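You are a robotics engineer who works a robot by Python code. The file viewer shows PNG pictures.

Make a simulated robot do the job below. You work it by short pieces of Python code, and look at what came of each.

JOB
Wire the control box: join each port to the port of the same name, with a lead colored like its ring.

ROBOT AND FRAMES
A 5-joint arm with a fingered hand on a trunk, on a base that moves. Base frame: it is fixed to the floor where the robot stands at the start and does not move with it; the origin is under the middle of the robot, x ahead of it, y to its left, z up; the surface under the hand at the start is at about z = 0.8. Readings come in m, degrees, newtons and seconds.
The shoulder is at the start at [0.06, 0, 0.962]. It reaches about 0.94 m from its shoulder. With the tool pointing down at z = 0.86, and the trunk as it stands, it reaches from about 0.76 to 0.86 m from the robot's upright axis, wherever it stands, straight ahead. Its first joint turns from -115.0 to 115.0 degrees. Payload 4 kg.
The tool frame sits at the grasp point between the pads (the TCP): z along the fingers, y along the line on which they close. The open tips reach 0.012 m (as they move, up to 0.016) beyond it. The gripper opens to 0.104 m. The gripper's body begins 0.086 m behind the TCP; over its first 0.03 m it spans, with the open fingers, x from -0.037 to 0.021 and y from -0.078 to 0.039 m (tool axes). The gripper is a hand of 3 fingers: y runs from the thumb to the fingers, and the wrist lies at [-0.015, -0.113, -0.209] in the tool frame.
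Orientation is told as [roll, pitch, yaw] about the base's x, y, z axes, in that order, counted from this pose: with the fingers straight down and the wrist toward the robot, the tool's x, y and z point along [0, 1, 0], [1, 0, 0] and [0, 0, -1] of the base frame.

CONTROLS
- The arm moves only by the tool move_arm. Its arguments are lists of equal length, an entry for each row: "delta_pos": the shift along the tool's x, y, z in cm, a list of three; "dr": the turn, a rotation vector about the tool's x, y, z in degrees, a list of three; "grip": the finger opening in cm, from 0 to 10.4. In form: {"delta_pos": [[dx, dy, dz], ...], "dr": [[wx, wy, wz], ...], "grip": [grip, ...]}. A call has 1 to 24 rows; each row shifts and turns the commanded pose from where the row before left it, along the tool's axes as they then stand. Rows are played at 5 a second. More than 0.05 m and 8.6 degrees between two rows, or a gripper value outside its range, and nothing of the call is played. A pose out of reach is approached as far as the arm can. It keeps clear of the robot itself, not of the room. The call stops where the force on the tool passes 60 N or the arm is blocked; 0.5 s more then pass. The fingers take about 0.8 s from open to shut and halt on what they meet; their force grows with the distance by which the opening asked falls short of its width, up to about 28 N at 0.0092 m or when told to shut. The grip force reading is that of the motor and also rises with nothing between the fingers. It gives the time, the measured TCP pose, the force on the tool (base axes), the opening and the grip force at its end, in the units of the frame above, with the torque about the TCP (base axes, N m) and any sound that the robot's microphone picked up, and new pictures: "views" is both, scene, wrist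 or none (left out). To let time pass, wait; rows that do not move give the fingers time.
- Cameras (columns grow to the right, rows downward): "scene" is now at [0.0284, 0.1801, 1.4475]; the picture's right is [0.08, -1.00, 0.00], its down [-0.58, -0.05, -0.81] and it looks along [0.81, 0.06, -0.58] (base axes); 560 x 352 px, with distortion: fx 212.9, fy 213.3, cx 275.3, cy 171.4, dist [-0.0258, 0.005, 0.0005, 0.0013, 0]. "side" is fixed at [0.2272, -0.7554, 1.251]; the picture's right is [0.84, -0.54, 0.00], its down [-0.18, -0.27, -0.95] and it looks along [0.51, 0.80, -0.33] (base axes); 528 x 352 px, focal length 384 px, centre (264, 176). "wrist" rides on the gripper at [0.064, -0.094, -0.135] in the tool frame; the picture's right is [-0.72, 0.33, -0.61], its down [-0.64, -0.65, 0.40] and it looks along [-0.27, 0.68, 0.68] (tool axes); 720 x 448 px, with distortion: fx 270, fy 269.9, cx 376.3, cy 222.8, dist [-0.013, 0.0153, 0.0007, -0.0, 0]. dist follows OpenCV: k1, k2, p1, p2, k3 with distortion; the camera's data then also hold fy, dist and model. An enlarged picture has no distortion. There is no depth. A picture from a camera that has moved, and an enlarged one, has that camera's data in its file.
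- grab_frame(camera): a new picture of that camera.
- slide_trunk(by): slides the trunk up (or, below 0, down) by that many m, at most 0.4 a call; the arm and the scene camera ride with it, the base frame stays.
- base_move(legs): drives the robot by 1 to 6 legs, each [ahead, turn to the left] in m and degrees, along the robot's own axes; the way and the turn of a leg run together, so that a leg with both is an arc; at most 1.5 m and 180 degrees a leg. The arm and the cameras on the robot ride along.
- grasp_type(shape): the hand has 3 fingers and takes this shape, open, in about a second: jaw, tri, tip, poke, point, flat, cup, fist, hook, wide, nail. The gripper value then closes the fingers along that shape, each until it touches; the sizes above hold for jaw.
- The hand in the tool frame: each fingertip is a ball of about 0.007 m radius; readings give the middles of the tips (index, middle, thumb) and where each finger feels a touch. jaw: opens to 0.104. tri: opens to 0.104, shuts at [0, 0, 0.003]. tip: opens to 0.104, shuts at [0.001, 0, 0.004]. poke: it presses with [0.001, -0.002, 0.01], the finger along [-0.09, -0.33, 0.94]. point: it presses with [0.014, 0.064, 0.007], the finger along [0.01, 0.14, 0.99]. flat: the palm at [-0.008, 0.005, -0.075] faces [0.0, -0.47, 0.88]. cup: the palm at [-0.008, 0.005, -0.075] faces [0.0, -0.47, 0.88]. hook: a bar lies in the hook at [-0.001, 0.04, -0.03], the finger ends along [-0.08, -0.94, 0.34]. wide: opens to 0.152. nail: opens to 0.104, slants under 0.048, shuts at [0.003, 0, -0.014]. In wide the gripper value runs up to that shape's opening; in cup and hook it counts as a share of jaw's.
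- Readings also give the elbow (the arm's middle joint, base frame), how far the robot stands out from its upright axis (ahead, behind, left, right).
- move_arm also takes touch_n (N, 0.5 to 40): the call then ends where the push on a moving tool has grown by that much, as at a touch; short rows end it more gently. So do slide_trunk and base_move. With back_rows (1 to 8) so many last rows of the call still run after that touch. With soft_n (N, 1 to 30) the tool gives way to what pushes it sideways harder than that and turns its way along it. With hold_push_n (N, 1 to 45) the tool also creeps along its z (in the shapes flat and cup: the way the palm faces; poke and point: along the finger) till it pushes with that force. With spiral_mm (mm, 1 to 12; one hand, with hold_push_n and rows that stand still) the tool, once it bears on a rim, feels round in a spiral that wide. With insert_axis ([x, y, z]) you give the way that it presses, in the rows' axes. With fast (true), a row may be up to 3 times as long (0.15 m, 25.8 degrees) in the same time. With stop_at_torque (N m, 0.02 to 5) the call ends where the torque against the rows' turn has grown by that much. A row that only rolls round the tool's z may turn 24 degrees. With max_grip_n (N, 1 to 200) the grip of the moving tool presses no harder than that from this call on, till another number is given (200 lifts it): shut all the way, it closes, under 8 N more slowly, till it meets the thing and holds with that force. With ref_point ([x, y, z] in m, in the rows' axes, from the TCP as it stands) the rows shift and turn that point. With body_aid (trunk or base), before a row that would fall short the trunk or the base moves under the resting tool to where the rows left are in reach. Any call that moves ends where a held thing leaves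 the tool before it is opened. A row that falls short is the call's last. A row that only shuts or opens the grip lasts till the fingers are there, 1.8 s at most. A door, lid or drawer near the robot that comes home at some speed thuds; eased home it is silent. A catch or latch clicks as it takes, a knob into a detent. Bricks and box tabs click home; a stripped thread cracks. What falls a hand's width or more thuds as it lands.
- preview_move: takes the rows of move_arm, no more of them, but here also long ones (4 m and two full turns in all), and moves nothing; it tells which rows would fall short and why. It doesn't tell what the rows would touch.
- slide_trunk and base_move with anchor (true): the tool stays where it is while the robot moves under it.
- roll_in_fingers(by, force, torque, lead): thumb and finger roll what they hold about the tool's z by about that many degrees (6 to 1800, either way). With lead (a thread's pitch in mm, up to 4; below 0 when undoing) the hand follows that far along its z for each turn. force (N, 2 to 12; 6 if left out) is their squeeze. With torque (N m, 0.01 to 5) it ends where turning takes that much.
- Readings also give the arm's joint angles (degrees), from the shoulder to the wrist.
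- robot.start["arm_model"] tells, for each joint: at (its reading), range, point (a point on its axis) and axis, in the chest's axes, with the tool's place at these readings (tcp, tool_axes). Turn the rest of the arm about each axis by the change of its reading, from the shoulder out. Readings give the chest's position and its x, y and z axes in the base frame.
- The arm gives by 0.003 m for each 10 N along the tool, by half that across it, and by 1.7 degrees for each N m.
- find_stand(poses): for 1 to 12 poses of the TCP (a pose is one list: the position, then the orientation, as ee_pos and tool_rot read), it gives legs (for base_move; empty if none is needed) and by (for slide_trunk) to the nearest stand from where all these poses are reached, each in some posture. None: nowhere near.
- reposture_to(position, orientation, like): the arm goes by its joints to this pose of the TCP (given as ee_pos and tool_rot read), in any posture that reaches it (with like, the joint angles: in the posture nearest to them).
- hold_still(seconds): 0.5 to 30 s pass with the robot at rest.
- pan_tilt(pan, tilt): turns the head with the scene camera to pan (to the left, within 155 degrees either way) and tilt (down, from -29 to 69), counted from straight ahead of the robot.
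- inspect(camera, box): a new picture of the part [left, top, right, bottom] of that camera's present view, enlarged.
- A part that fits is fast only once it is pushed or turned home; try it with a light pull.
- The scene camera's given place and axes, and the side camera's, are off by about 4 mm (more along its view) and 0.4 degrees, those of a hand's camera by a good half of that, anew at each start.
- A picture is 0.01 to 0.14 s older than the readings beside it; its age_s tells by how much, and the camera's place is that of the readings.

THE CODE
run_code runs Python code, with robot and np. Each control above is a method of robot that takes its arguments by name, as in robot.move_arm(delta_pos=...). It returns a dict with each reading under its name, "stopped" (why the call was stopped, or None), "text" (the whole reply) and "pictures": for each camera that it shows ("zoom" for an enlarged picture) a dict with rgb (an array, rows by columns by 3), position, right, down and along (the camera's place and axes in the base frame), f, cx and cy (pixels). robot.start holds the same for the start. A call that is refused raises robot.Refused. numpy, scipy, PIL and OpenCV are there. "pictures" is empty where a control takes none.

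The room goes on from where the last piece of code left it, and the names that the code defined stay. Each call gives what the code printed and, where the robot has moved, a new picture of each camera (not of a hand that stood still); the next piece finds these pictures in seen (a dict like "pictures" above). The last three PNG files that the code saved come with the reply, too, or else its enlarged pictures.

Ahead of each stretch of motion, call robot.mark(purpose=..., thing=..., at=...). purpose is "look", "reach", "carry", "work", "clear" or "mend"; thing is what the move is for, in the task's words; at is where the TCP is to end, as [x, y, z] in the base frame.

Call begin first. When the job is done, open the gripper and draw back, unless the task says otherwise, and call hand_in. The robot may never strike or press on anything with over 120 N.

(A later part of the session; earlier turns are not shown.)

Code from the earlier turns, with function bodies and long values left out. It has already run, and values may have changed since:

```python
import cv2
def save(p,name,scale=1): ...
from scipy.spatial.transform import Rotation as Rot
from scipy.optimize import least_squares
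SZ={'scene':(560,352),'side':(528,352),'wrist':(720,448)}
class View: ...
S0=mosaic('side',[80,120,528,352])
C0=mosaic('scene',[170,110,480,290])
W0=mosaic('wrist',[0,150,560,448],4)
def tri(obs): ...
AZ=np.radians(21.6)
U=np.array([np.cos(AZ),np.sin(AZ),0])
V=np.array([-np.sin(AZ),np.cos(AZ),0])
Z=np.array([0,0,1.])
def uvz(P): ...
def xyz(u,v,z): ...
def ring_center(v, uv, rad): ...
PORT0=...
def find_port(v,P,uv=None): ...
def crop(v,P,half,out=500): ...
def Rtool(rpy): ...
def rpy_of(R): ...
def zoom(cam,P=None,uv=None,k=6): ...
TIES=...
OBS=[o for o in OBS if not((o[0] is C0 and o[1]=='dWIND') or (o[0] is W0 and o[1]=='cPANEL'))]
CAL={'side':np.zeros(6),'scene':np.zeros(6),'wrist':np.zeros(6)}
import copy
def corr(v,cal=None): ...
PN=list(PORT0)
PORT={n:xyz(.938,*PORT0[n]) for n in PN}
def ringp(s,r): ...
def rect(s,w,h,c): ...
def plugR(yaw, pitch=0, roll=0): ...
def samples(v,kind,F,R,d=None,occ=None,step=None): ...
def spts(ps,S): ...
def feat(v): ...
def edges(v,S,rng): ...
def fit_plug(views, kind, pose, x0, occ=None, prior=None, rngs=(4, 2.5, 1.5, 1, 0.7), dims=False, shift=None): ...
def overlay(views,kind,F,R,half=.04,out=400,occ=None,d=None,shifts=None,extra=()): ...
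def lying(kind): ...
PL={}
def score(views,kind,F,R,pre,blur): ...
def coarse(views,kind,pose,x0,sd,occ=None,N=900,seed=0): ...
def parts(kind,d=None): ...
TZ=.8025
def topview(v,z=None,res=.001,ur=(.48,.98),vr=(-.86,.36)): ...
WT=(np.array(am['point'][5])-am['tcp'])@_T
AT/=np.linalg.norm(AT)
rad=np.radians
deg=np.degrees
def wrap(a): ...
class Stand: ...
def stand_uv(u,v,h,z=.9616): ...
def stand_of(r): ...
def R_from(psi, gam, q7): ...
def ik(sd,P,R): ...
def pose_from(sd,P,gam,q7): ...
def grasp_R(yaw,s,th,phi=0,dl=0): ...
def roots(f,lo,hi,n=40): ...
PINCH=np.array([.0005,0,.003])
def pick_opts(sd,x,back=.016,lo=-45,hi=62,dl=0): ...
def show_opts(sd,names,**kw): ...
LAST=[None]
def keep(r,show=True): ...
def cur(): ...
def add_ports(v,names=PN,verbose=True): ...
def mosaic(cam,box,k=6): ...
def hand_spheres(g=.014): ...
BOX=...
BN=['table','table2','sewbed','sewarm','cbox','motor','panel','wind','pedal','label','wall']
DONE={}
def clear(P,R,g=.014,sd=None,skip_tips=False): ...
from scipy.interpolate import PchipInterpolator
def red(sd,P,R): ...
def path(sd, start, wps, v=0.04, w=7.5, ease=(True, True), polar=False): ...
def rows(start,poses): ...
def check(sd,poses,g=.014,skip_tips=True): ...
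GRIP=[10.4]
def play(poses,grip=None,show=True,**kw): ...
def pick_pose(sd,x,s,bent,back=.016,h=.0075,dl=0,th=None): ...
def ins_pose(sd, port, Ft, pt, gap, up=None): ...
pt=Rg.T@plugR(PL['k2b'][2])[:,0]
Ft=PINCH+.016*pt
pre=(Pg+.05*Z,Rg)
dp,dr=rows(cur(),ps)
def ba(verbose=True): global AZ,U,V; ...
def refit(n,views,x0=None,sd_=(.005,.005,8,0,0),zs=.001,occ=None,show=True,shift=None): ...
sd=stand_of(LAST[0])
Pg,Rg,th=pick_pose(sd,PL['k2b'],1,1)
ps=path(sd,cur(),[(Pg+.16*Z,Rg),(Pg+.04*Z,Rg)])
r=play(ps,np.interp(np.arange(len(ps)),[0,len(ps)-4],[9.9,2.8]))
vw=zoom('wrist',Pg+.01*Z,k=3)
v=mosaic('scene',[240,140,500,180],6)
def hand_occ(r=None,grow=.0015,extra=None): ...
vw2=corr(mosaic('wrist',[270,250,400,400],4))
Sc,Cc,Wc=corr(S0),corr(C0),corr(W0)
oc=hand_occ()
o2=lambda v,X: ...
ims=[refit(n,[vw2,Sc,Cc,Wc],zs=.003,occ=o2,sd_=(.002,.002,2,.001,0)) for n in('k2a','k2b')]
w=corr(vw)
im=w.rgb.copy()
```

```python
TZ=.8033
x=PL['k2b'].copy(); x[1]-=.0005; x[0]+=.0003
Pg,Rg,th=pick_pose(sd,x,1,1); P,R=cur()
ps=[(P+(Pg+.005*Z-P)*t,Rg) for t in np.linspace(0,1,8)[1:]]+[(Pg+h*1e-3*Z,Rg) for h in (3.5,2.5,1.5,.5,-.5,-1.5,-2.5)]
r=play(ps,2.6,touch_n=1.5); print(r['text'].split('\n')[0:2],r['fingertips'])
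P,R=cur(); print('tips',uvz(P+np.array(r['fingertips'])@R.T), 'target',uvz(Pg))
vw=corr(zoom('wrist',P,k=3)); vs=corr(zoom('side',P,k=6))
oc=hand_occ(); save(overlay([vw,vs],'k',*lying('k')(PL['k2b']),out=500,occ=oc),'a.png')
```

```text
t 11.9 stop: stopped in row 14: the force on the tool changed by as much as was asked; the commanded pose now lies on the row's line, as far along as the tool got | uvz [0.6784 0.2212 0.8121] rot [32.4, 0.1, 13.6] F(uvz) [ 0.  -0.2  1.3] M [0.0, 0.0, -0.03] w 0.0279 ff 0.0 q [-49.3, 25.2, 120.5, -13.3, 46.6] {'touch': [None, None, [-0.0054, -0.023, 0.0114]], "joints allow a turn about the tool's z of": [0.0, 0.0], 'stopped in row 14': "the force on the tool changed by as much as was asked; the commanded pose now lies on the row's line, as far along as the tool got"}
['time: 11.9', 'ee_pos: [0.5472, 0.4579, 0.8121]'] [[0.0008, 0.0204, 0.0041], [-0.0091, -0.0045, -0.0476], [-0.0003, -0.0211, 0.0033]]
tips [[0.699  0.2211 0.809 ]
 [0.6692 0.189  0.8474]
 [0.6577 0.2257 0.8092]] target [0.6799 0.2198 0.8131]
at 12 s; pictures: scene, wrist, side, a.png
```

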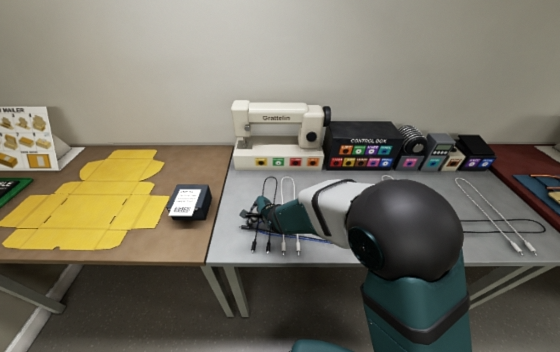

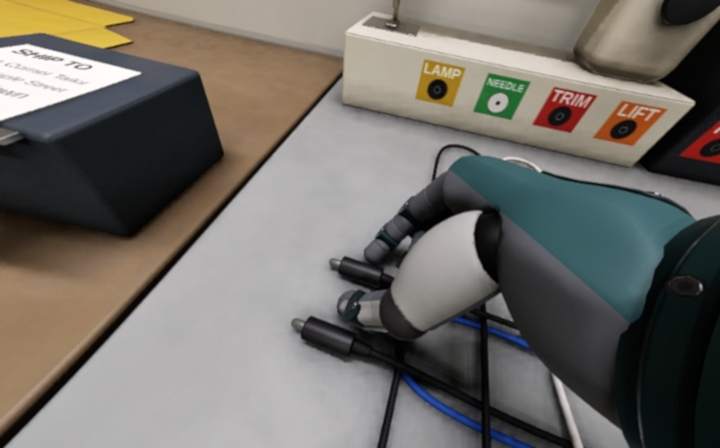

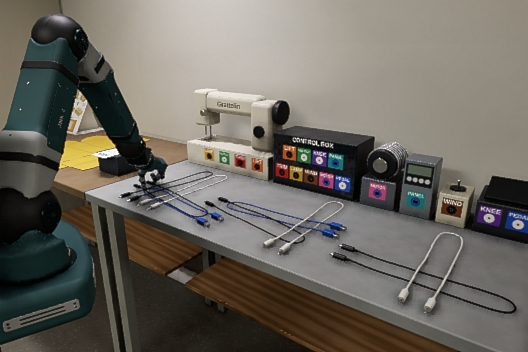

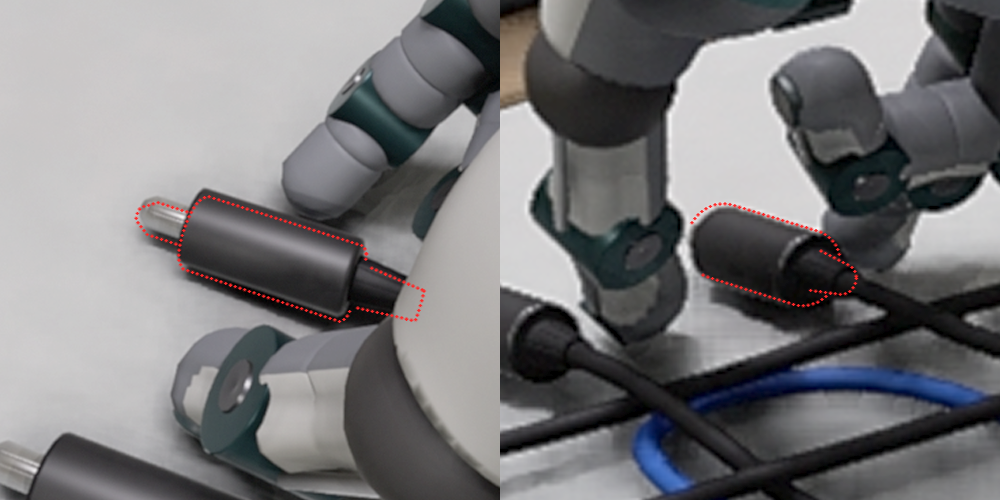

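```python
tp=P+np.array(r['fingertips'])@R.T; tc=P+R@np.array(r['touch'][2]); print('touch',uvz(tc))
ims=[]
for v in (vw,vs):
    c=crop(v,P,.035*v.f/((P-v.c)@v.R[:,2]),700); im=np.clip((c.rgb/255.)**.6*255,0,255).astype(np.uint8)
    for Q,rr in zip(tp,(.007,.007,.008)): cv2.circle(im,tuple(np.round(c.proj(Q)).astype(int)),int(c.f*rr/((Q-c.c)@c.R[:,2])),(255,0,0),1); print(c.proj(Q))
    cv2.drawMarker(im,tuple(np.round(c.proj(tc)).astype(int)),(0,255,0),cv2.MARKER_CROSS,12,1); ims.append(im)
save(np.hstack(ims),'a.png')
vraw=mosaic('wrist',[400,50,720,170],4); add_ports(vraw); s=ba()
vw=corr(vw); vw2=corr(vw2)
for n in ('k2a','k2b'):
  for vs_ in ([vw],[vw,corr(W0)],[vw,corr(S0)],[vw,corr(C0)]):
    x0=PL[n].copy(); x,q=fit_plug(vs_,'k',lying('k'),x0,prior=lambda x:[(x[3]-TZ)/.01,x[4]/5],rngs=(2.5,2,1.5,1,.7),occ=lambda v,X: oc(v,X) if abs(v.c-vw.c).max()<1e-6 else np.zeros(len(X),bool)); print(n,x.round(4),q)
```

```text
touch [0.6558 0.2261 0.7996]
[388.0072 210.1683]
[759.3415 299.0405]
[251.5492 539.3758]
[518.3517 321.8518]
[453.3434 101.236 ]
[153.9099 426.7258]
wrist ['dLAMP:0.5', 'dNEEDLE:0.6', 'dTRIM:0.8', 'dLIFT:1.0']
side [-0.13 -0.16 -0.07] [-2.9  1.6 -2.9] scene [ 0.2  -0.03 -0.23] [0.4 0.2 1.6] wrist [ 0.11  0.35 -0.16] [-0.7  1.1  0.9]
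az 21.85 u0,z0,z1 [0.9364 0.8469 0.9118] v(cTRIM) -0.1332 sd [1.2 1.  0.9 2. ] rms 0.33 max 1.2
k2a [ 0.6298  0.2422 83.5576  0.8245  0.4172] [('wrist', 118, 0.76)]
k2a [ 0.636   0.2446 80.9994  0.8098 -6.8091] [('wrist', 123, 0.89), ('wrist', 217, 0.75)]
k2a [ 0.6389  0.2464 82.3312  0.8025 -4.1062] [('wrist', 131, 0.92), ('side', 99, 0.86)]
k2a [ 0.6393  0.2465 82.4932  0.8015 -3.8995] [('wrist', 132, 0.94), ('scene', 128, 0.77)]
k2b [ 0.6789  0.2376 80.6632  0.8097 -6.149 ] [('wrist', 169, 0.73)]
k2b [ 0.6817  0.238  81.4392  0.8058 -5.0986] [('wrist', 168, 0.77), ('wrist', 197, 0.65)]
k2b [ 0.684   0.239  82.6458  0.8025 -3.6677] [('wrist', 168, 0.72), ('side', 98, 0.79)]
k2b [ 0.6837  0.2386 79.6625  0.8025 -6.1192] [('wrist', 169, 0.75), ('scene', 122, 0.82)]
at 12 s; pictures: a.png
```

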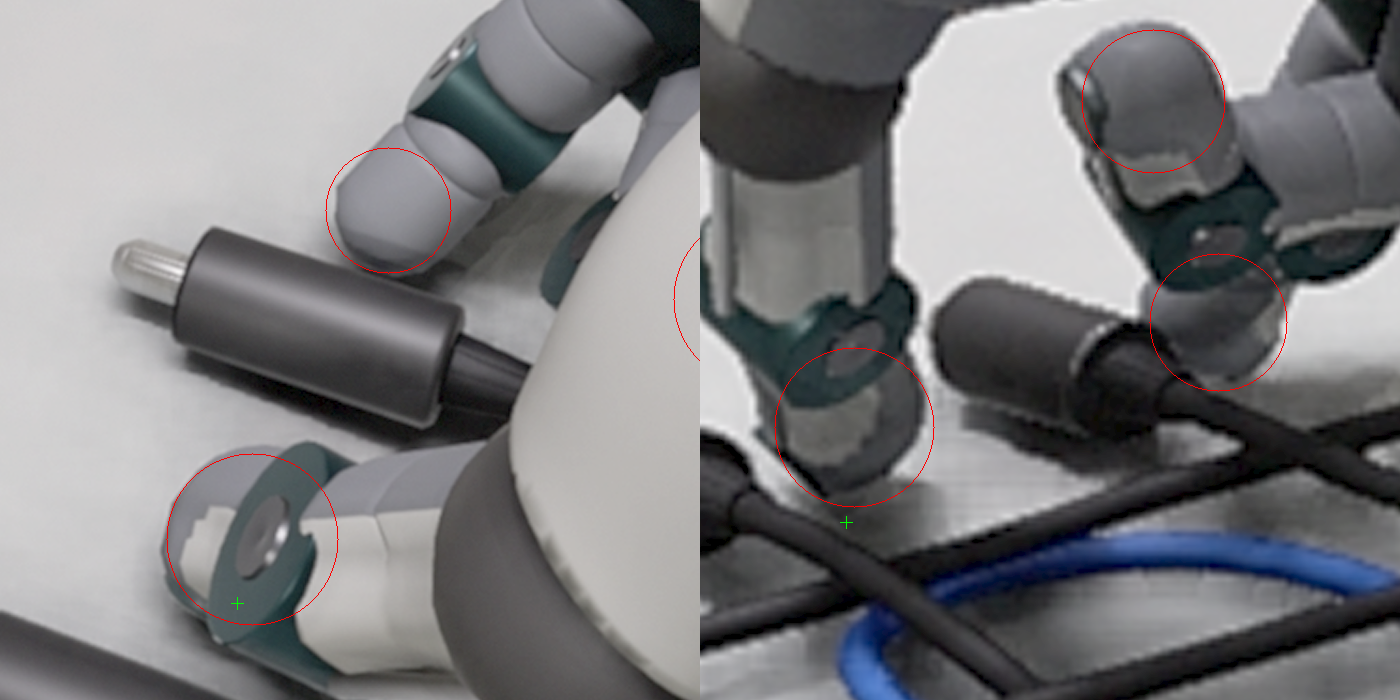

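```python
TIES+=[(vs,tp[1],vs.proj(tp[1])+np.array([-6,-7])/700*.07*vs.f/np.linalg.norm(P-vs.c),.8e-3),(vs,tp[0],vs.proj(tp[0])+np.array([-6,-9])/700*.07*vs.f/np.linalg.norm(P-vs.c),1e-3)]
P,R=cur()
r=play([(P+.002*U+.0006*V+.0004*Z,R)],2.0)
r=keep(robot.move_arm(delta_pos=[[0,0,0]]*2,dr=[[0,0,0]]*2,grip=[0,0],max_grip_n=16)); GRIP[0]=0; print(r['fingertips'])
vw=corr(zoom('wrist',P,k=3)); vs=corr(zoom('side',P,k=6))
def crops(vs_,P,half=.035,out=450,gam=.7): return np.hstack([np.clip((crop(v,P,half*v.f/((P-v.c)@v.R[:,2]),out).rgb/255.)**gam*255,0,255).astype(np.uint8) for v in vs_])
save(crops([vw,vs],P),'a.png')
```

```text
t 12.5 stop: None | uvz [0.6795 0.2212 0.8127] rot [32.4, 0.0, 13.5] F(uvz) [-0.2 -0.7  1.5] M [0.01, 0.01, 0.02] w 0.0208 ff 9.6 q [-49.2, 25.4, 120.1, -13.1, 46.6] {'touch': [[0.0, 0.0064, 0.0027], None, [-0.0011, -0.0054, 0.0031]], "joints allow a turn about the tool's z of": [0.0, 0.0]}
  err mm [-0.8 -0.8  0.2] deg [ 0.02 -0.1  -0.1 ]
t 13.4 stop: None | uvz [0.6795 0.2212 0.813 ] rot [32.4, 0.0, 13.5] F(uvz) [-1.2 -0.4  1.7] M [0.01, 0.01, 0.0] w 0.0137 ff 8.4 q [-49.3, 25.4, 120.1, -13.1, 46.6] {'mean force': [-0.56, -0.33, 2.65], 'touch': [[-0.0002, 0.0066, 0.0049], None, [-0.0002, -0.0053, 0.004]], "joints allow a turn about the tool's z of": [0.0, 0.0]}
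[[0.0008, 0.0113, 0.0027], [-0.0078, -0.0036, -0.0528], [0.001, -0.0112, 0.0016]]
at 14 s; pictures: scene, wrist, side, a.png
```

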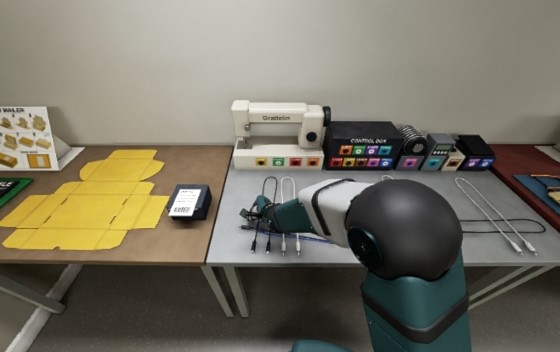

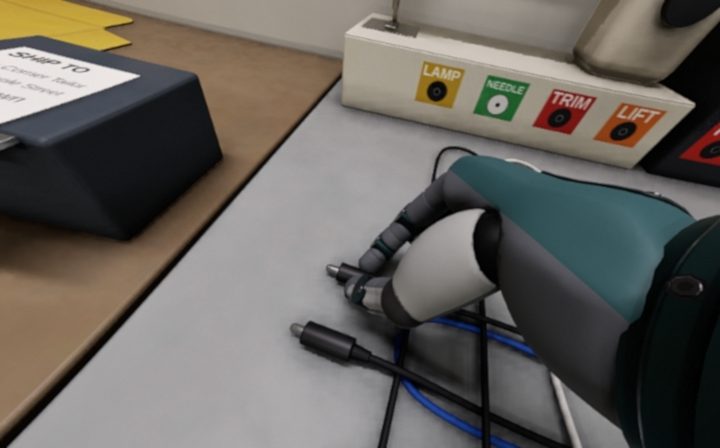

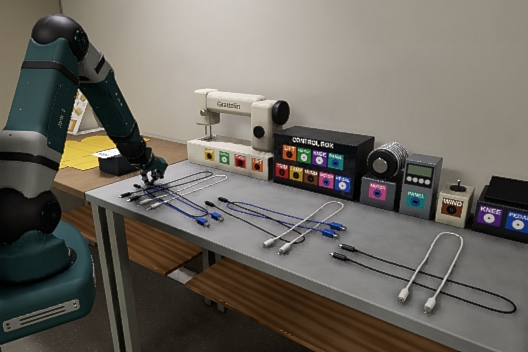

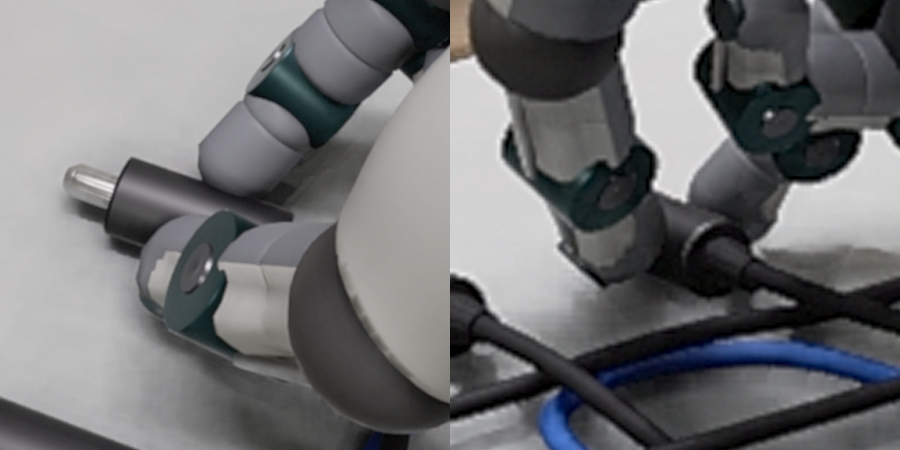

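```python
P,R=cur(); sd=stand_of(LAST[0])
pt=R.T@plugR(81.5,-2)[:,0]; Ft=np.array([0,.0006,.004])+.016*pt
Pi,Ri=ins_pose(sd,'dTRIM',Ft,pt,.035)
robot.mark(purpose='carry',thing='black lead, first plug, to the machine TRIM port',at=Pi.round(3).tolist())
mid=(P+Pi)/2; mid[2]=.885; a,b=red(sd,P,R),red(sd,Pi,Ri)
ps=path(sd,(P,R),[(P+.02*Z,R),(mid,pose_from(sd,mid,*((a+b)/2)[3:])),(Pi,Ri)],v=.025); check(sd,ps)
r=play(ps,0); print(r['fingertips'])
P,R=cur(); F=P+R@Ft
vw=corr(zoom('wrist',F+.012*U,k=4)); vs=corr(zoom('side',F,k=6)); vc=corr(zoom('scene',F,k=6))
save(crops([vw,vs,vc],F+.008*U,half=.045,out=550),'a.png')
```

```text
rows 16 min margin 27 min r 0.41 clear (0.024, 'table', 0) at row 0 end q [-30.  41.  80.  32. 121.]
t 15.1 stop: stopped in row 4: the held thing left the tool; the commanded pose is now the measured one | uvz [0.684  0.22   0.8355] rot [32.7, 0.5, 12.8] F(uvz) [-0.2  0.4 -0.1] M [0.03, 0.01, 0.0] w 0.0 ff 1.4 q [-48.9, 22.6, 119.4, -9.4, 47.3] {"joints allow a turn about the tool's z of": [0.0, 0.0], 'stopped in row 4': 'the held thing left the tool; the commanded pose is now the measured one'}
[[0.001, 0.0066, 0.0045], [-0.0092, -0.0034, -0.0475], [0.001, -0.0083, 0.0026]]
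at 15 s; pictures: scene, wrist, side, a.png
```

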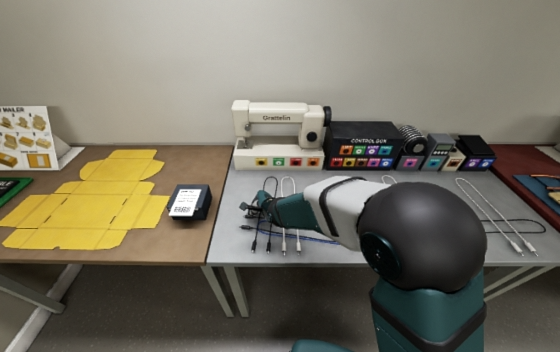

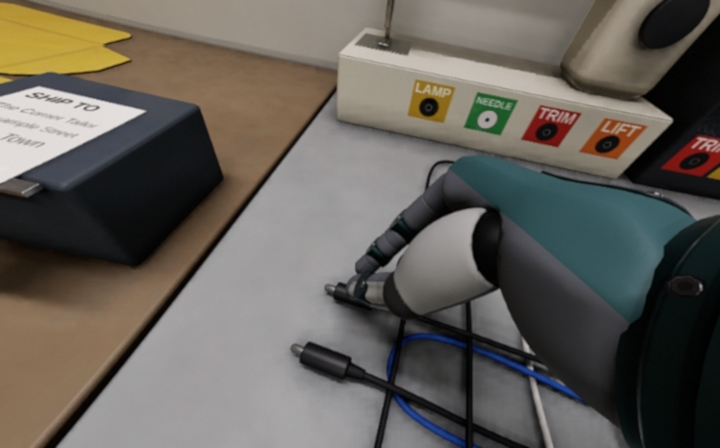

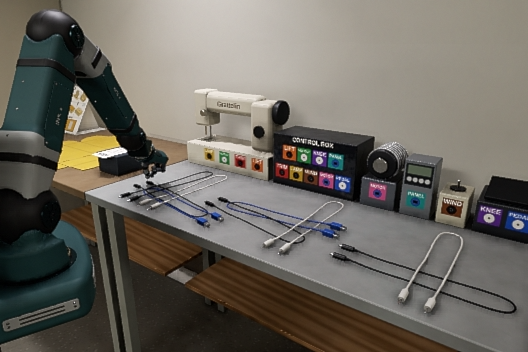

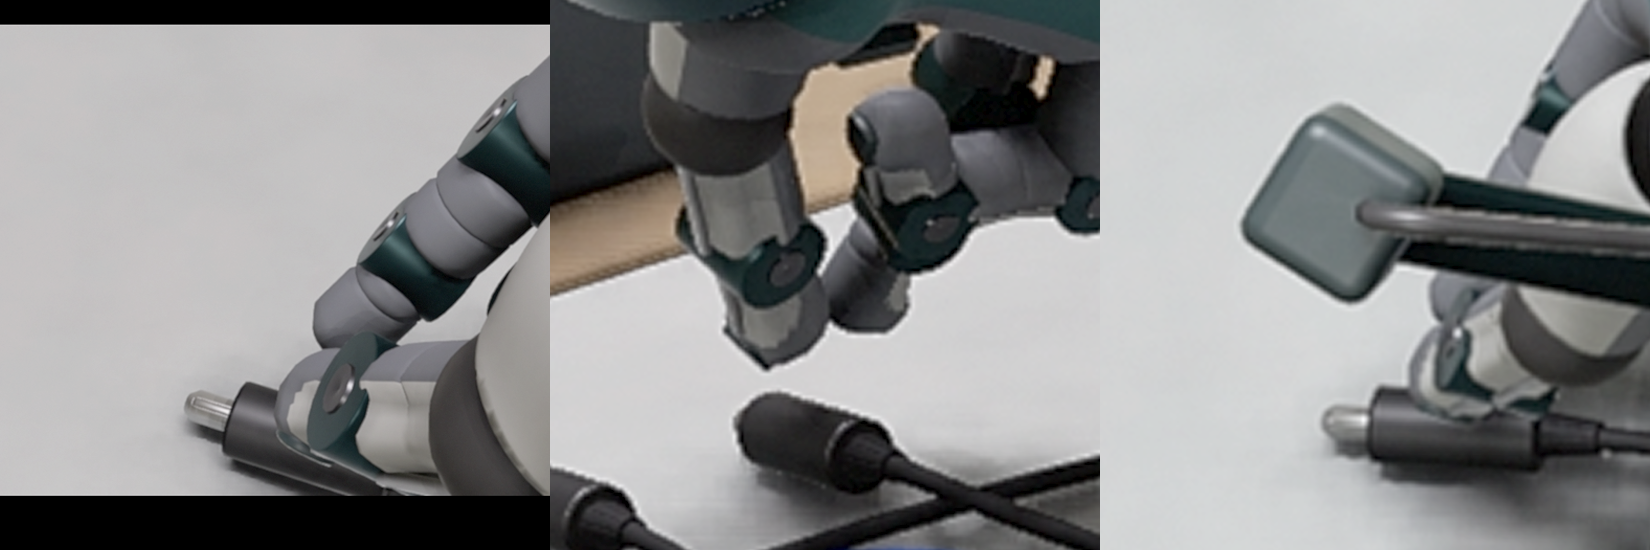

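```python
robot.mark(purpose='mend',thing='black lead, first plug: grip anew with the nails',at=xyz(.682,.222,.80).round(3).tolist())
r=keep(robot.grasp_type(shape='nail')); print(r['fingertips'])
P,R=cur()
r=play([(P,R)],2.6); print(r['fingertips'])
P,R=cur(); tp=P+np.array(r['fingertips'])@R.T; G=(tp[0]+tp[2])/2
vw=corr(zoom('wrist',G,k=4)); vs=corr(zoom('side',G,k=6)); vc=corr(zoom('scene',G,k=6))
save(crops([vw,vs,vc],G,half=.04,out=600,gam=.6),'a.png')
```

```text
t 16.0 stop: None | uvz [0.6823 0.2177 0.8358] rot [32.8, 0.6, 12.7] F(uvz) [ 0.6  0.6 -0.2] M [0.02, -0.03, 0.01] w 0.096 ff 0.0 q [-48.9, 22.6, 119.4, -9.4, 47.4] {}
[[-0.0002, 0.0553, 0.0042], [-0.0092, -0.0034, -0.0475], [0.0004, -0.0571, 0.0018]]
t 18.0 stop: None | uvz [0.6823 0.2177 0.8358] rot [32.8, 0.6, 12.7] F(uvz) [0.2 0.2 0.2] M [0.02, -0.02, -0.01] w 0.0262 ff 0.1 q [-48.9, 22.6, 119.4, -9.4, 47.4] {'mean force': [0.17, -0.06, 0.01], "joints allow a turn about the tool's z of": [0.0, 0.0]}
  err mm [0. 0. 0.] deg [0. 0. 0.]
[[0.002, 0.0201, -0.0141], [-0.0092, -0.0034, -0.0475], [0.0014, -0.0213, -0.0151]]
at 18 s; pictures: scene, wrist, side, a.png
```

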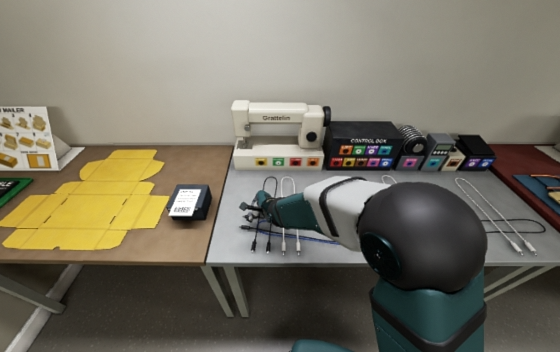

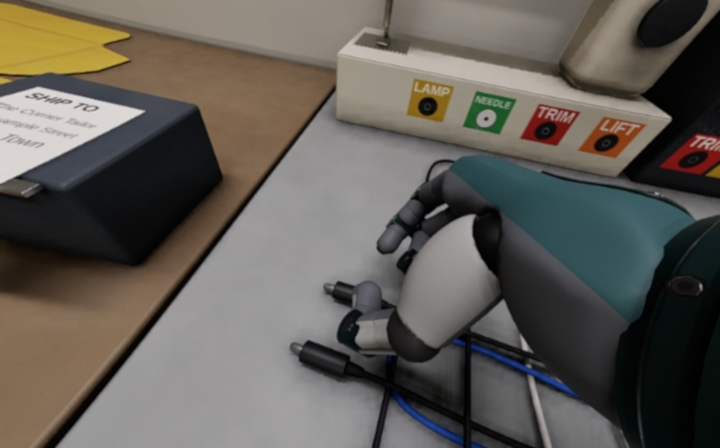

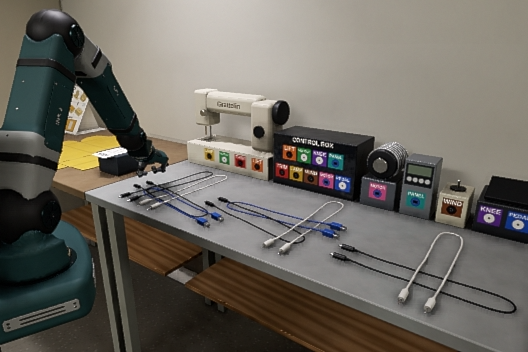

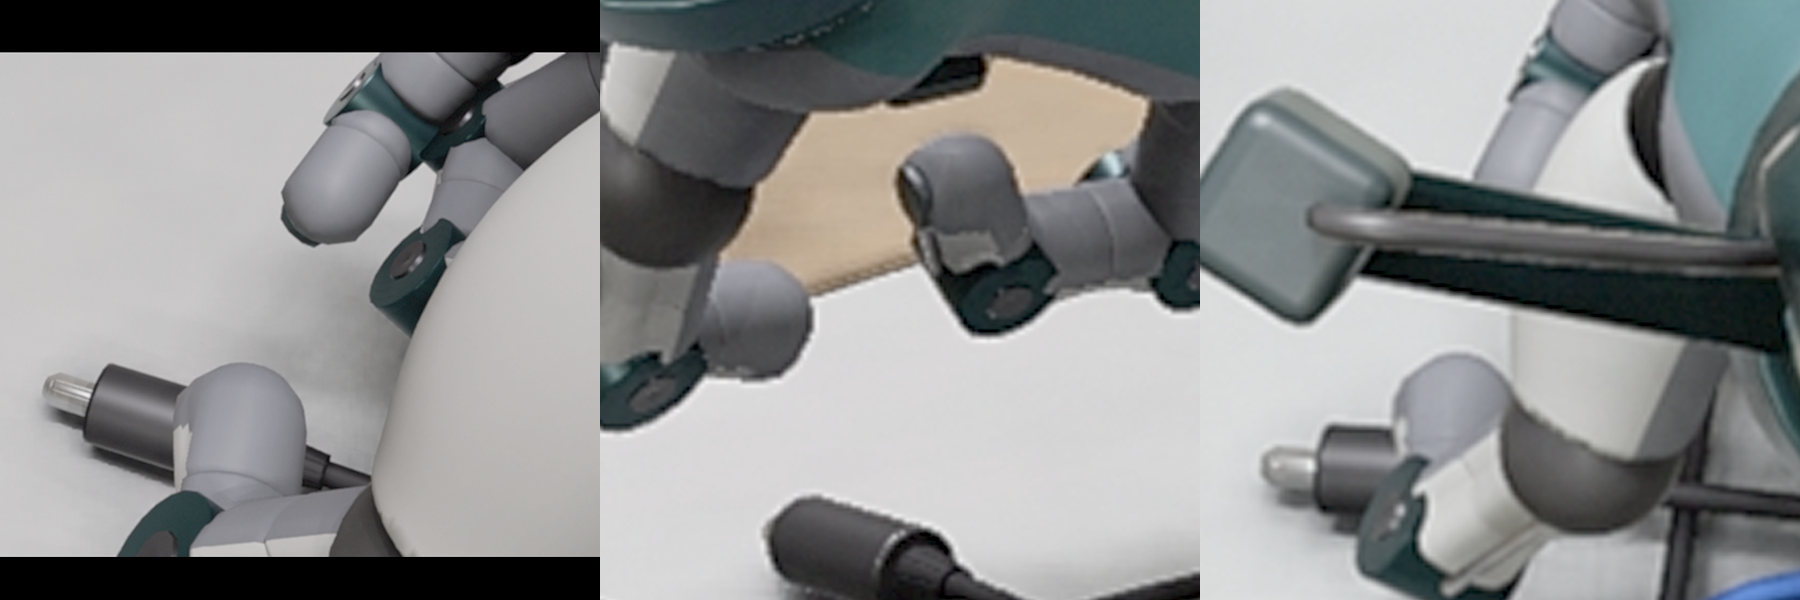

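```python
vw=corr(zoom('wrist',G,k=2)); vs=corr(zoom('side',G,k=6)); vc=corr(zoom('scene',G,k=6))
cw,cs,cc=[crop(v,G,.062*v.f/((G-v.c)@v.R[:,2]),660) for v in (vw,vs,vc)]
ims=[]
for c in (cw,cs,cc):
    im=np.clip((c.rgb/255.)**.55*255,0,255).astype(np.uint8)
    for Q,rr in zip(tp,(.007,.007,.008)): cv2.circle(im,tuple(np.round(c.proj(Q)).astype(int)),int(c.f*rr/((Q-c.c)@c.R[:,2])),(255,0,0),1)
    ims.append(im)
save(np.hstack(ims),'a.png')
```

```text
at 18 s; pictures: a.png
```

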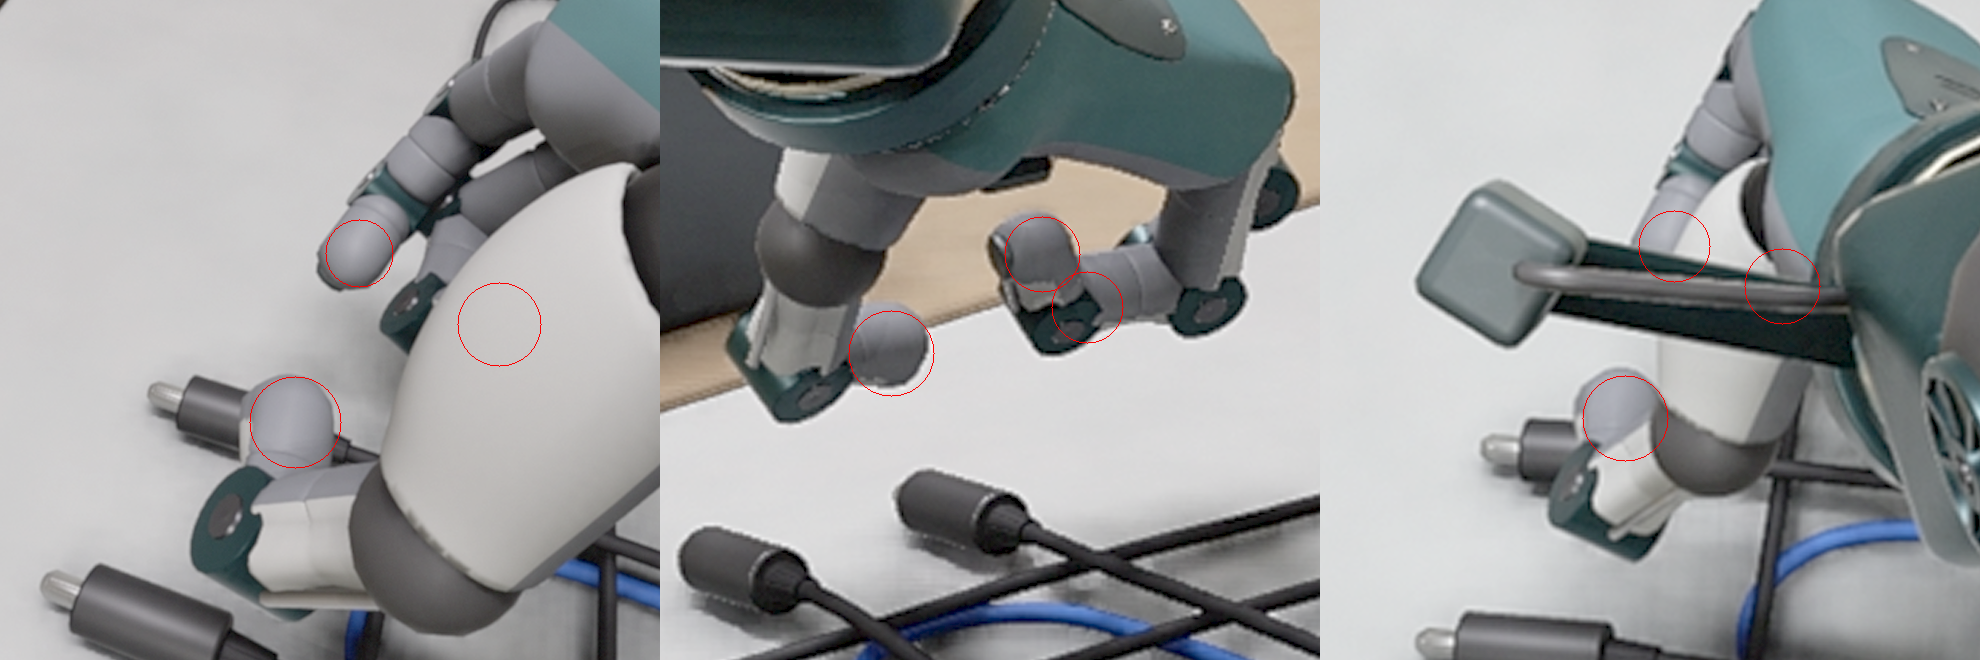

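```python
def tt(*o):
    Q,e=tri(o); return ((Q-P)@R*1e3).round(1),e
print('thumb IP centre',tt((cw,(262,550)),(cs,(128,362)),(cc,(290,515))))
print('thumb IP +x cap',tt((cw,(224,514)),(cc,(254,492))))
print('thumb MCP',tt((cw,(435,548)),(cs,(157,252)),(cc,(392,440))))
print('thumb ball',tt((cw,(290,418)),(cs,(228,343)),(cc,(297,406))))
print('thumb IP -x cap on x=-9', ((cs.on_plane((146,392),P-.009*R[:,0],R[:,0])-P)@R*1e3).round(1))
print('mid DIP -x cap on x=-20', ((cs.on_plane((407,328),P-.020*R[:,0],R[:,0])-P)@R*1e3).round(1),'+x cap',((cw.on_plane((402,308),P-.003*R[:,0],R[:,0])-P)@R*1e3).round(1))
print('mid PIP -x cap on x=-22', ((cs.on_plane((553,305),P-.022*R[:,0],R[:,0])-P)@R*1e3).round(1))
print('index DIP +x cap on x=11',((cw.on_plane((376,180),P+.011*R[:,0],R[:,0])-P)@R*1e3).round(1),'PIP on x=14',((cw.on_plane((443,92),P+.014*R[:,0],R[:,0])-P)@R*1e3).round(1),((cs.on_plane((616,200),P-.003*R[:,0],R[:,0])-P)@R*1e3).round(1))
save(np.zeros((2,2,3),np.uint8),'a.png')
```

```text
thumb IP centre (array([  0.6, -44.5, -20.1]), [0.6, 1.1, 0.7])
thumb IP +x cap (array([  7.3, -42.3, -16.9]), [0.3, 0.3])
thumb MCP (array([ -2.2, -46.4, -53.9]), [0.9, 0.3, 0.6])
thumb ball (array([  3.4, -21.1, -16. ]), [0.7, 0.2, 0.8])
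thumb IP -x cap on x=-9 [ -9.  -45.4 -23.3]
mid DIP -x cap on x=-20 [-20.   -1.7 -38.1] +x cap [ -3.    3.1 -28.2]
mid PIP -x cap on x=-22 [-22.  28. -37.]
index DIP +x cap on x=11 [ 11.   26.7 -26. ] PIP on x=14 [ 14.   38.9 -43.4] [ -3.   51.6 -39.4]
at 18 s; pictures: none, as the robot has not moved
```

```python
TZ=.802
PINCH=np.array([.002,-.0005,-.0147])
SHAPE=['nail']; hand_tip=hand_spheres
def hand_spheres(g=.014):
    if SHAPE[0]!='nail': return hand_tip(g)
    g=g*1e3/2; S=[]
    def chain(pts):
        for a,b in zip(pts,pts[1:]):
            for t in np.linspace(0,1,4)[:-1]: S.append(np.array(a)*(1-t)+np.array(b)*t)
        S.append(np.array(pts[-1],float))
    chain([(2,-g-8,-15,8.3),(.6,-g*.85-33.5,-20,10.5),(-2,-g*.45-41,-54,12),(2,-42,-85,20)])
    chain([(2,g+7,-14,7),(4,g*.9+20,-24,8.5),(7,g*.55+37,-42,9.5),(12,26,-80,10)])
    chain([(-9,-3.5,-47,7),(-11,1,-33,9),(-14,28,-37,9.5),(-18,26,-80,10)])
    chain([(-8,10,-100,28),(-8,-25,-110,29),(-12,-50,-125,32)])
    W=WT*1e3; chain([tuple(W+AT*95)+(38,),tuple(W+AT*55)+(46,),tuple(W)+(58,)])
    chain([(68,-105,-146,26),(10,-80,-150,12)])
    return np.array(S)*1e-3
def clear(P,R,g=.014,sd=None,skip_tips=False):
    H=hand_spheres(g); ix=np.arange(len(H))
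    if skip_tips: m=np.linalg.norm((H[:,:3]-PINCH)*[1,0,1],axis=1)>.013; H=H[m]; ix=ix[m]
    C=P+H[:,:3]@R.T; r=H[:,3]
    if sd is not None:
        i=ik(sd,P,R); t=np.linspace(0,1,8)[:,None]; C=np.vstack([C,i['W']*(1-t)+i['E']*t,i['E']*(1-t)+sd.S*t]); r=np.r_[r,np.linspace(.058,.075,8),np.full(8,.075)]; ix=np.r_[ix,100+np.arange(16)]
    C=uvz(C); best=(9,'',None)
    bx=list(zip(BN,BOX))+[(n,(.935-.04,.935,uvz(PORT[n])[1]-.0075,uvz(PORT[n])[1]+.0075,PORT[n][2]-.007,PORT[n][2]+.007)) for n in DONE]
    for n,b in bx:
        b=np.array(b).reshape(3,2); d=np.linalg.norm(np.maximum(0,np.maximum(b[:,0]-C,C-b[:,1])),axis=1)-r; j=np.argmin(d)
        if d[j]<best[0]: best=(round(float(d[j]),4),n,part(int(ix[j])))
    return best
def part(j): return 'thumb%d'%j if j<10 else 'index%d'%(j-10) if j<20 else 'middle%d'%(j-20) if j<30 else 'palm' if j<37 else 'wrist' if j<44 else 'camera' if j<100 else 'arm'
oc=hand_occ(); x=PL['k2a'].copy(); x[3]=TZ; PL['k2a']=x
im=refit('k2a',[vw,vs,vc],occ=oc,sd_=(.003,.003,3,.001,0),zs=.002); 
sd=stand_of(LAST[0]); x=PL['k2a']
Pg,Rg,th=pick_pose(sd,x,1,1,back=.015,dl=10); print(th,clear(Pg,Rg,.022,sd,True),uvz(Pg))
P,R=cur(); ps=path(sd,(P,R),[(Pg+.022*Z,Rg),(Pg+.006*Z,Rg)],v=.02); check(sd,ps,.024)
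robot.mark(purpose='mend',thing='black lead, nearer plug: grip with the nails',at=Pg.round(3).tolist())
r=play(ps,2.2)
P,R=cur(); G=P+R@PINCH; vw=corr(zoom('wrist',G,k=4)); vs=corr(zoom('side',G,k=6)); oc=hand_occ(); print(r['fingertips'])
save(np.hstack([im,refit('k2a',[vw,vs],occ=oc,sd_=(.002,.002,3,.001,0),zs=.002)]),'a.png'); print('pinch',uvz(G),'plug',uvz(lying('k')(PL['k2a'])[0]-.015*plugR(PL['k2a'][2])[:,0]))
```

```text
k2a [ 0.6378  0.2457 81.8703  0.803  -4.9641] [('wrist', 170, 0.75), ('side', 98, 0.8), ('scene', 133, 0.5)] moved [1.  0.2] []
24.738468177239152 (0.0092, 'table', 'middle3') [0.636  0.2352 0.7953]
rows 6 min margin 24 min r 0.40 clear (0.0152, 'table', 'middle3') at row 5 end q [-53.  24. 123. -10.  37.]
t 19.7 stop: None | uvz [0.6372 0.2373 0.8011] rot [24.7, 0.0, 23.9] F(uvz) [0.5 0.2 0. ] M [-0.01, 0.05, -0.06] w 0.022 ff 0.0 q [-53.1, 23.7, 122.3, -9.5, 37.3] {"joints allow a turn about the tool's z of": [0.0, 0.0]}
  err mm [ 1.2  2.1 -0.2] deg [-0.04 -0.02  0.18]
[[0.002, 0.0197, -0.0132], [-0.0092, -0.0034, -0.0475], [0.0022, -0.019, -0.0153]]
k2a [ 0.6354  0.2473 80.8986  0.8024 -4.1596] [('wrist', 115, 0.77), ('side', 67, 0.24)] moved [-2.4  1.6] []
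pinch [0.6369 0.2329 0.8153] plug [0.633  0.2324 0.8085]
at 20 s; pictures: scene, wrist, side, a.png
```

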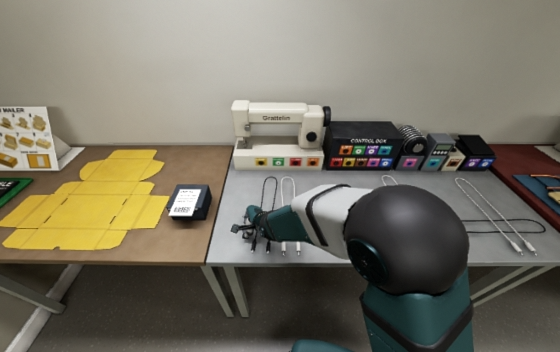

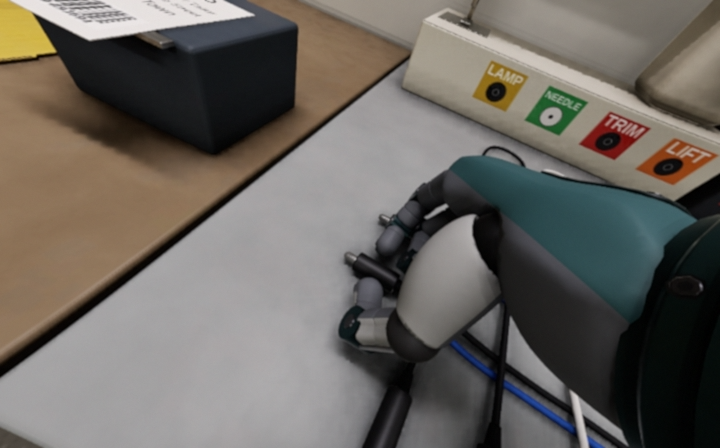

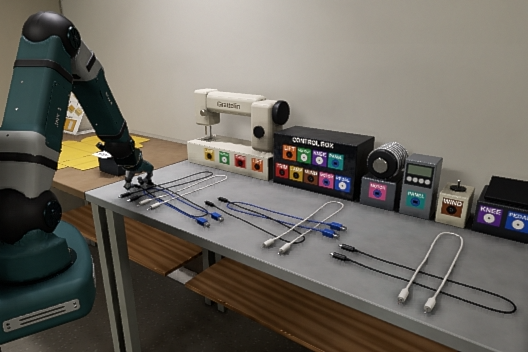

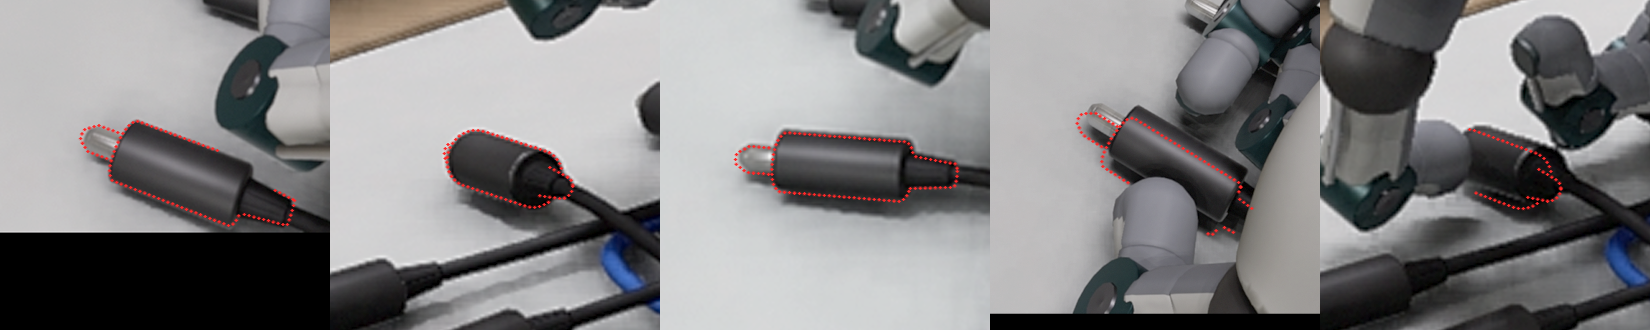

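```python
PL['k2a']=np.array([.6383,.246,82,.8025,-4.5])
P,R=cur()
r=play([(P+np.array(-.001*V*min(1,i/2))-h*1e-3*Z,R) for i,h in enumerate((2,4,5.5,7,8.5,10),1)],touch_n=2.5); print(r['fingertips'])
P,R=cur(); print('tips',uvz(P+np.array(r['fingertips'])@R.T),[None if t is None else uvz(P+R@np.array(t)) for t in r.get('touch',[])])
G=P+R@PINCH; vw=corr(zoom('wrist',G,k=4)); vs=corr(zoom('side',G,k=6)); save(crops([vw,vs],G,gam=.55,out=550),'a.png')
```

```text
t 21.4 stop: stopped in row 6: the force on the tool changed by as much as was asked; the commanded pose now lies on the row's line, as far along as the tool got | uvz [0.6366 0.2357 0.7946] rot [24.7, 0.0, 23.9] F(uvz) [-0.6 -1.  -0.3] M [-0.01, 0.0, 0.02] w 0.0221 ff 0.1 q [-53.0, 24.5, 122.5, -10.6, 37.3] {"joints allow a turn about the tool's z of": [0.0, 0.0], 'stopped in row 6': "the force on the tool changed by as much as was asked; the commanded pose now lies on the row's line, as far along as the tool got"}
[[0.0023, 0.0182, -0.0131], [-0.0092, -0.0034, -0.0475], [0.0022, -0.019, -0.0153]]
tips [[0.6549 0.233  0.8075]
 [0.6342 0.2074 0.8339]
 [0.6177 0.2306 0.8094]] []
at 22 s; pictures: scene, wrist, side, a.png
```

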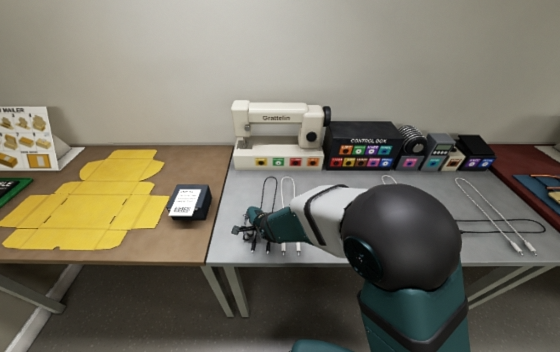

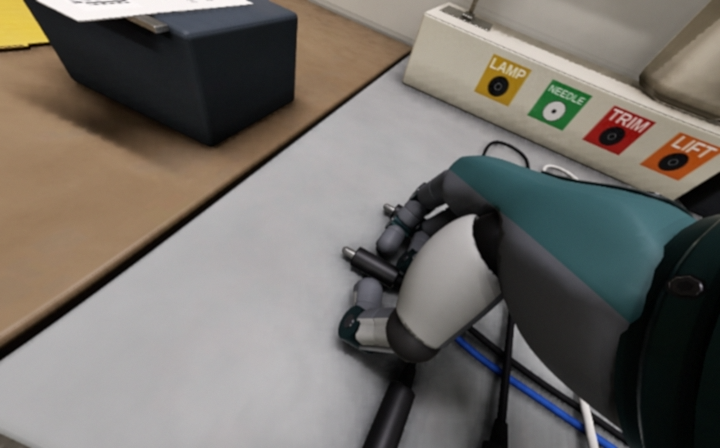

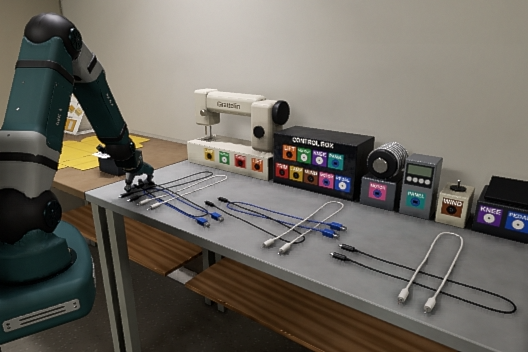

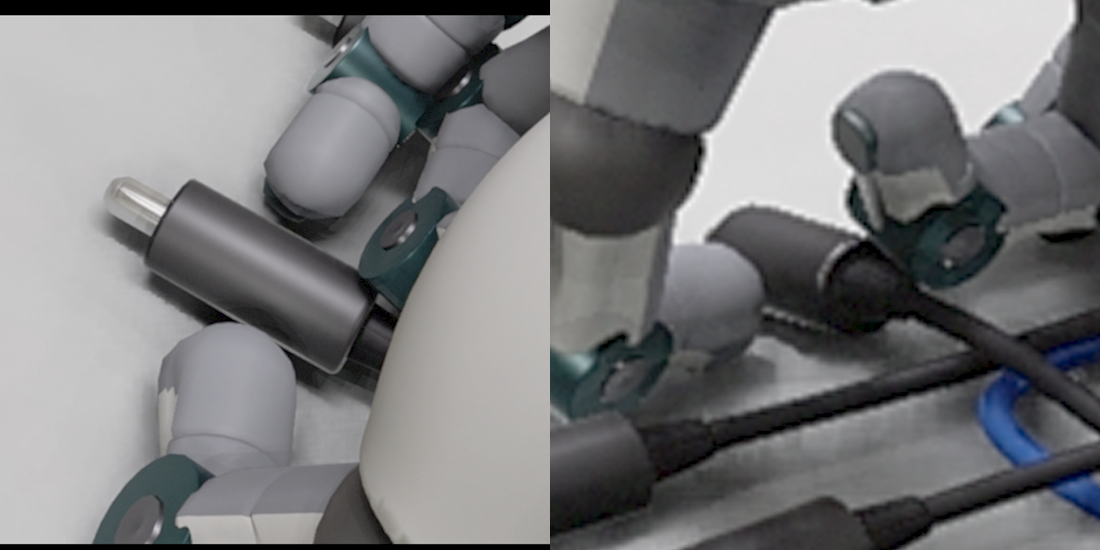

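```python
P,R=cur(); dn=(R.T@-Z).round(4).tolist()
r=keep(robot.move_arm(delta_pos=[[0,0,0]],dr=[[0,0,0]],grip=[0],max_grip_n=5,hold_push_n=3,insert_axis=dn)); GRIP[0]=0; print(r['fingertips'])
P,R=cur(); print('tips',uvz(P+np.array(r['fingertips'])@R.T),[None if t is None else uvz(P+R@np.array(t)) for t in r.get('touch',[])])
G=P+R@PINCH; vw=corr(zoom('wrist',G,k=4)); vs=corr(zoom('side',G,k=6)); save(crops([vw,vs],G,gam=.55,out=550),'a.png')
```

```text
t 23.4 stop: None | uvz [0.6367 0.2362 0.7945] rot [24.7, -0.1, 23.9] F(uvz) [-1.3 -0.6  3.5] M [-0.01, -0.02, 0.02] w 0.0089 ff 4.6 q [-53.0, 24.7, 122.5, -10.8, 37.3] {'touch': [[0.0025, 0.0079, -0.0119], None, [0.0016, -0.0082, -0.0146]], "joints allow a turn about the tool's z of": [0.0, 0.0]}
[[0.0025, 0.0101, -0.014], [-0.009, -0.0026, -0.0563], [0.0033, -0.014, -0.0155]]
tips [[0.6469 0.233  0.8083]
 [0.6351 0.2044 0.8419]
 [0.6228 0.2322 0.8099]] [array([0.6446, 0.2338, 0.8064]), None, array([0.6286, 0.2313, 0.8084])]
at 24 s; pictures: scene, wrist, side, a.png
```

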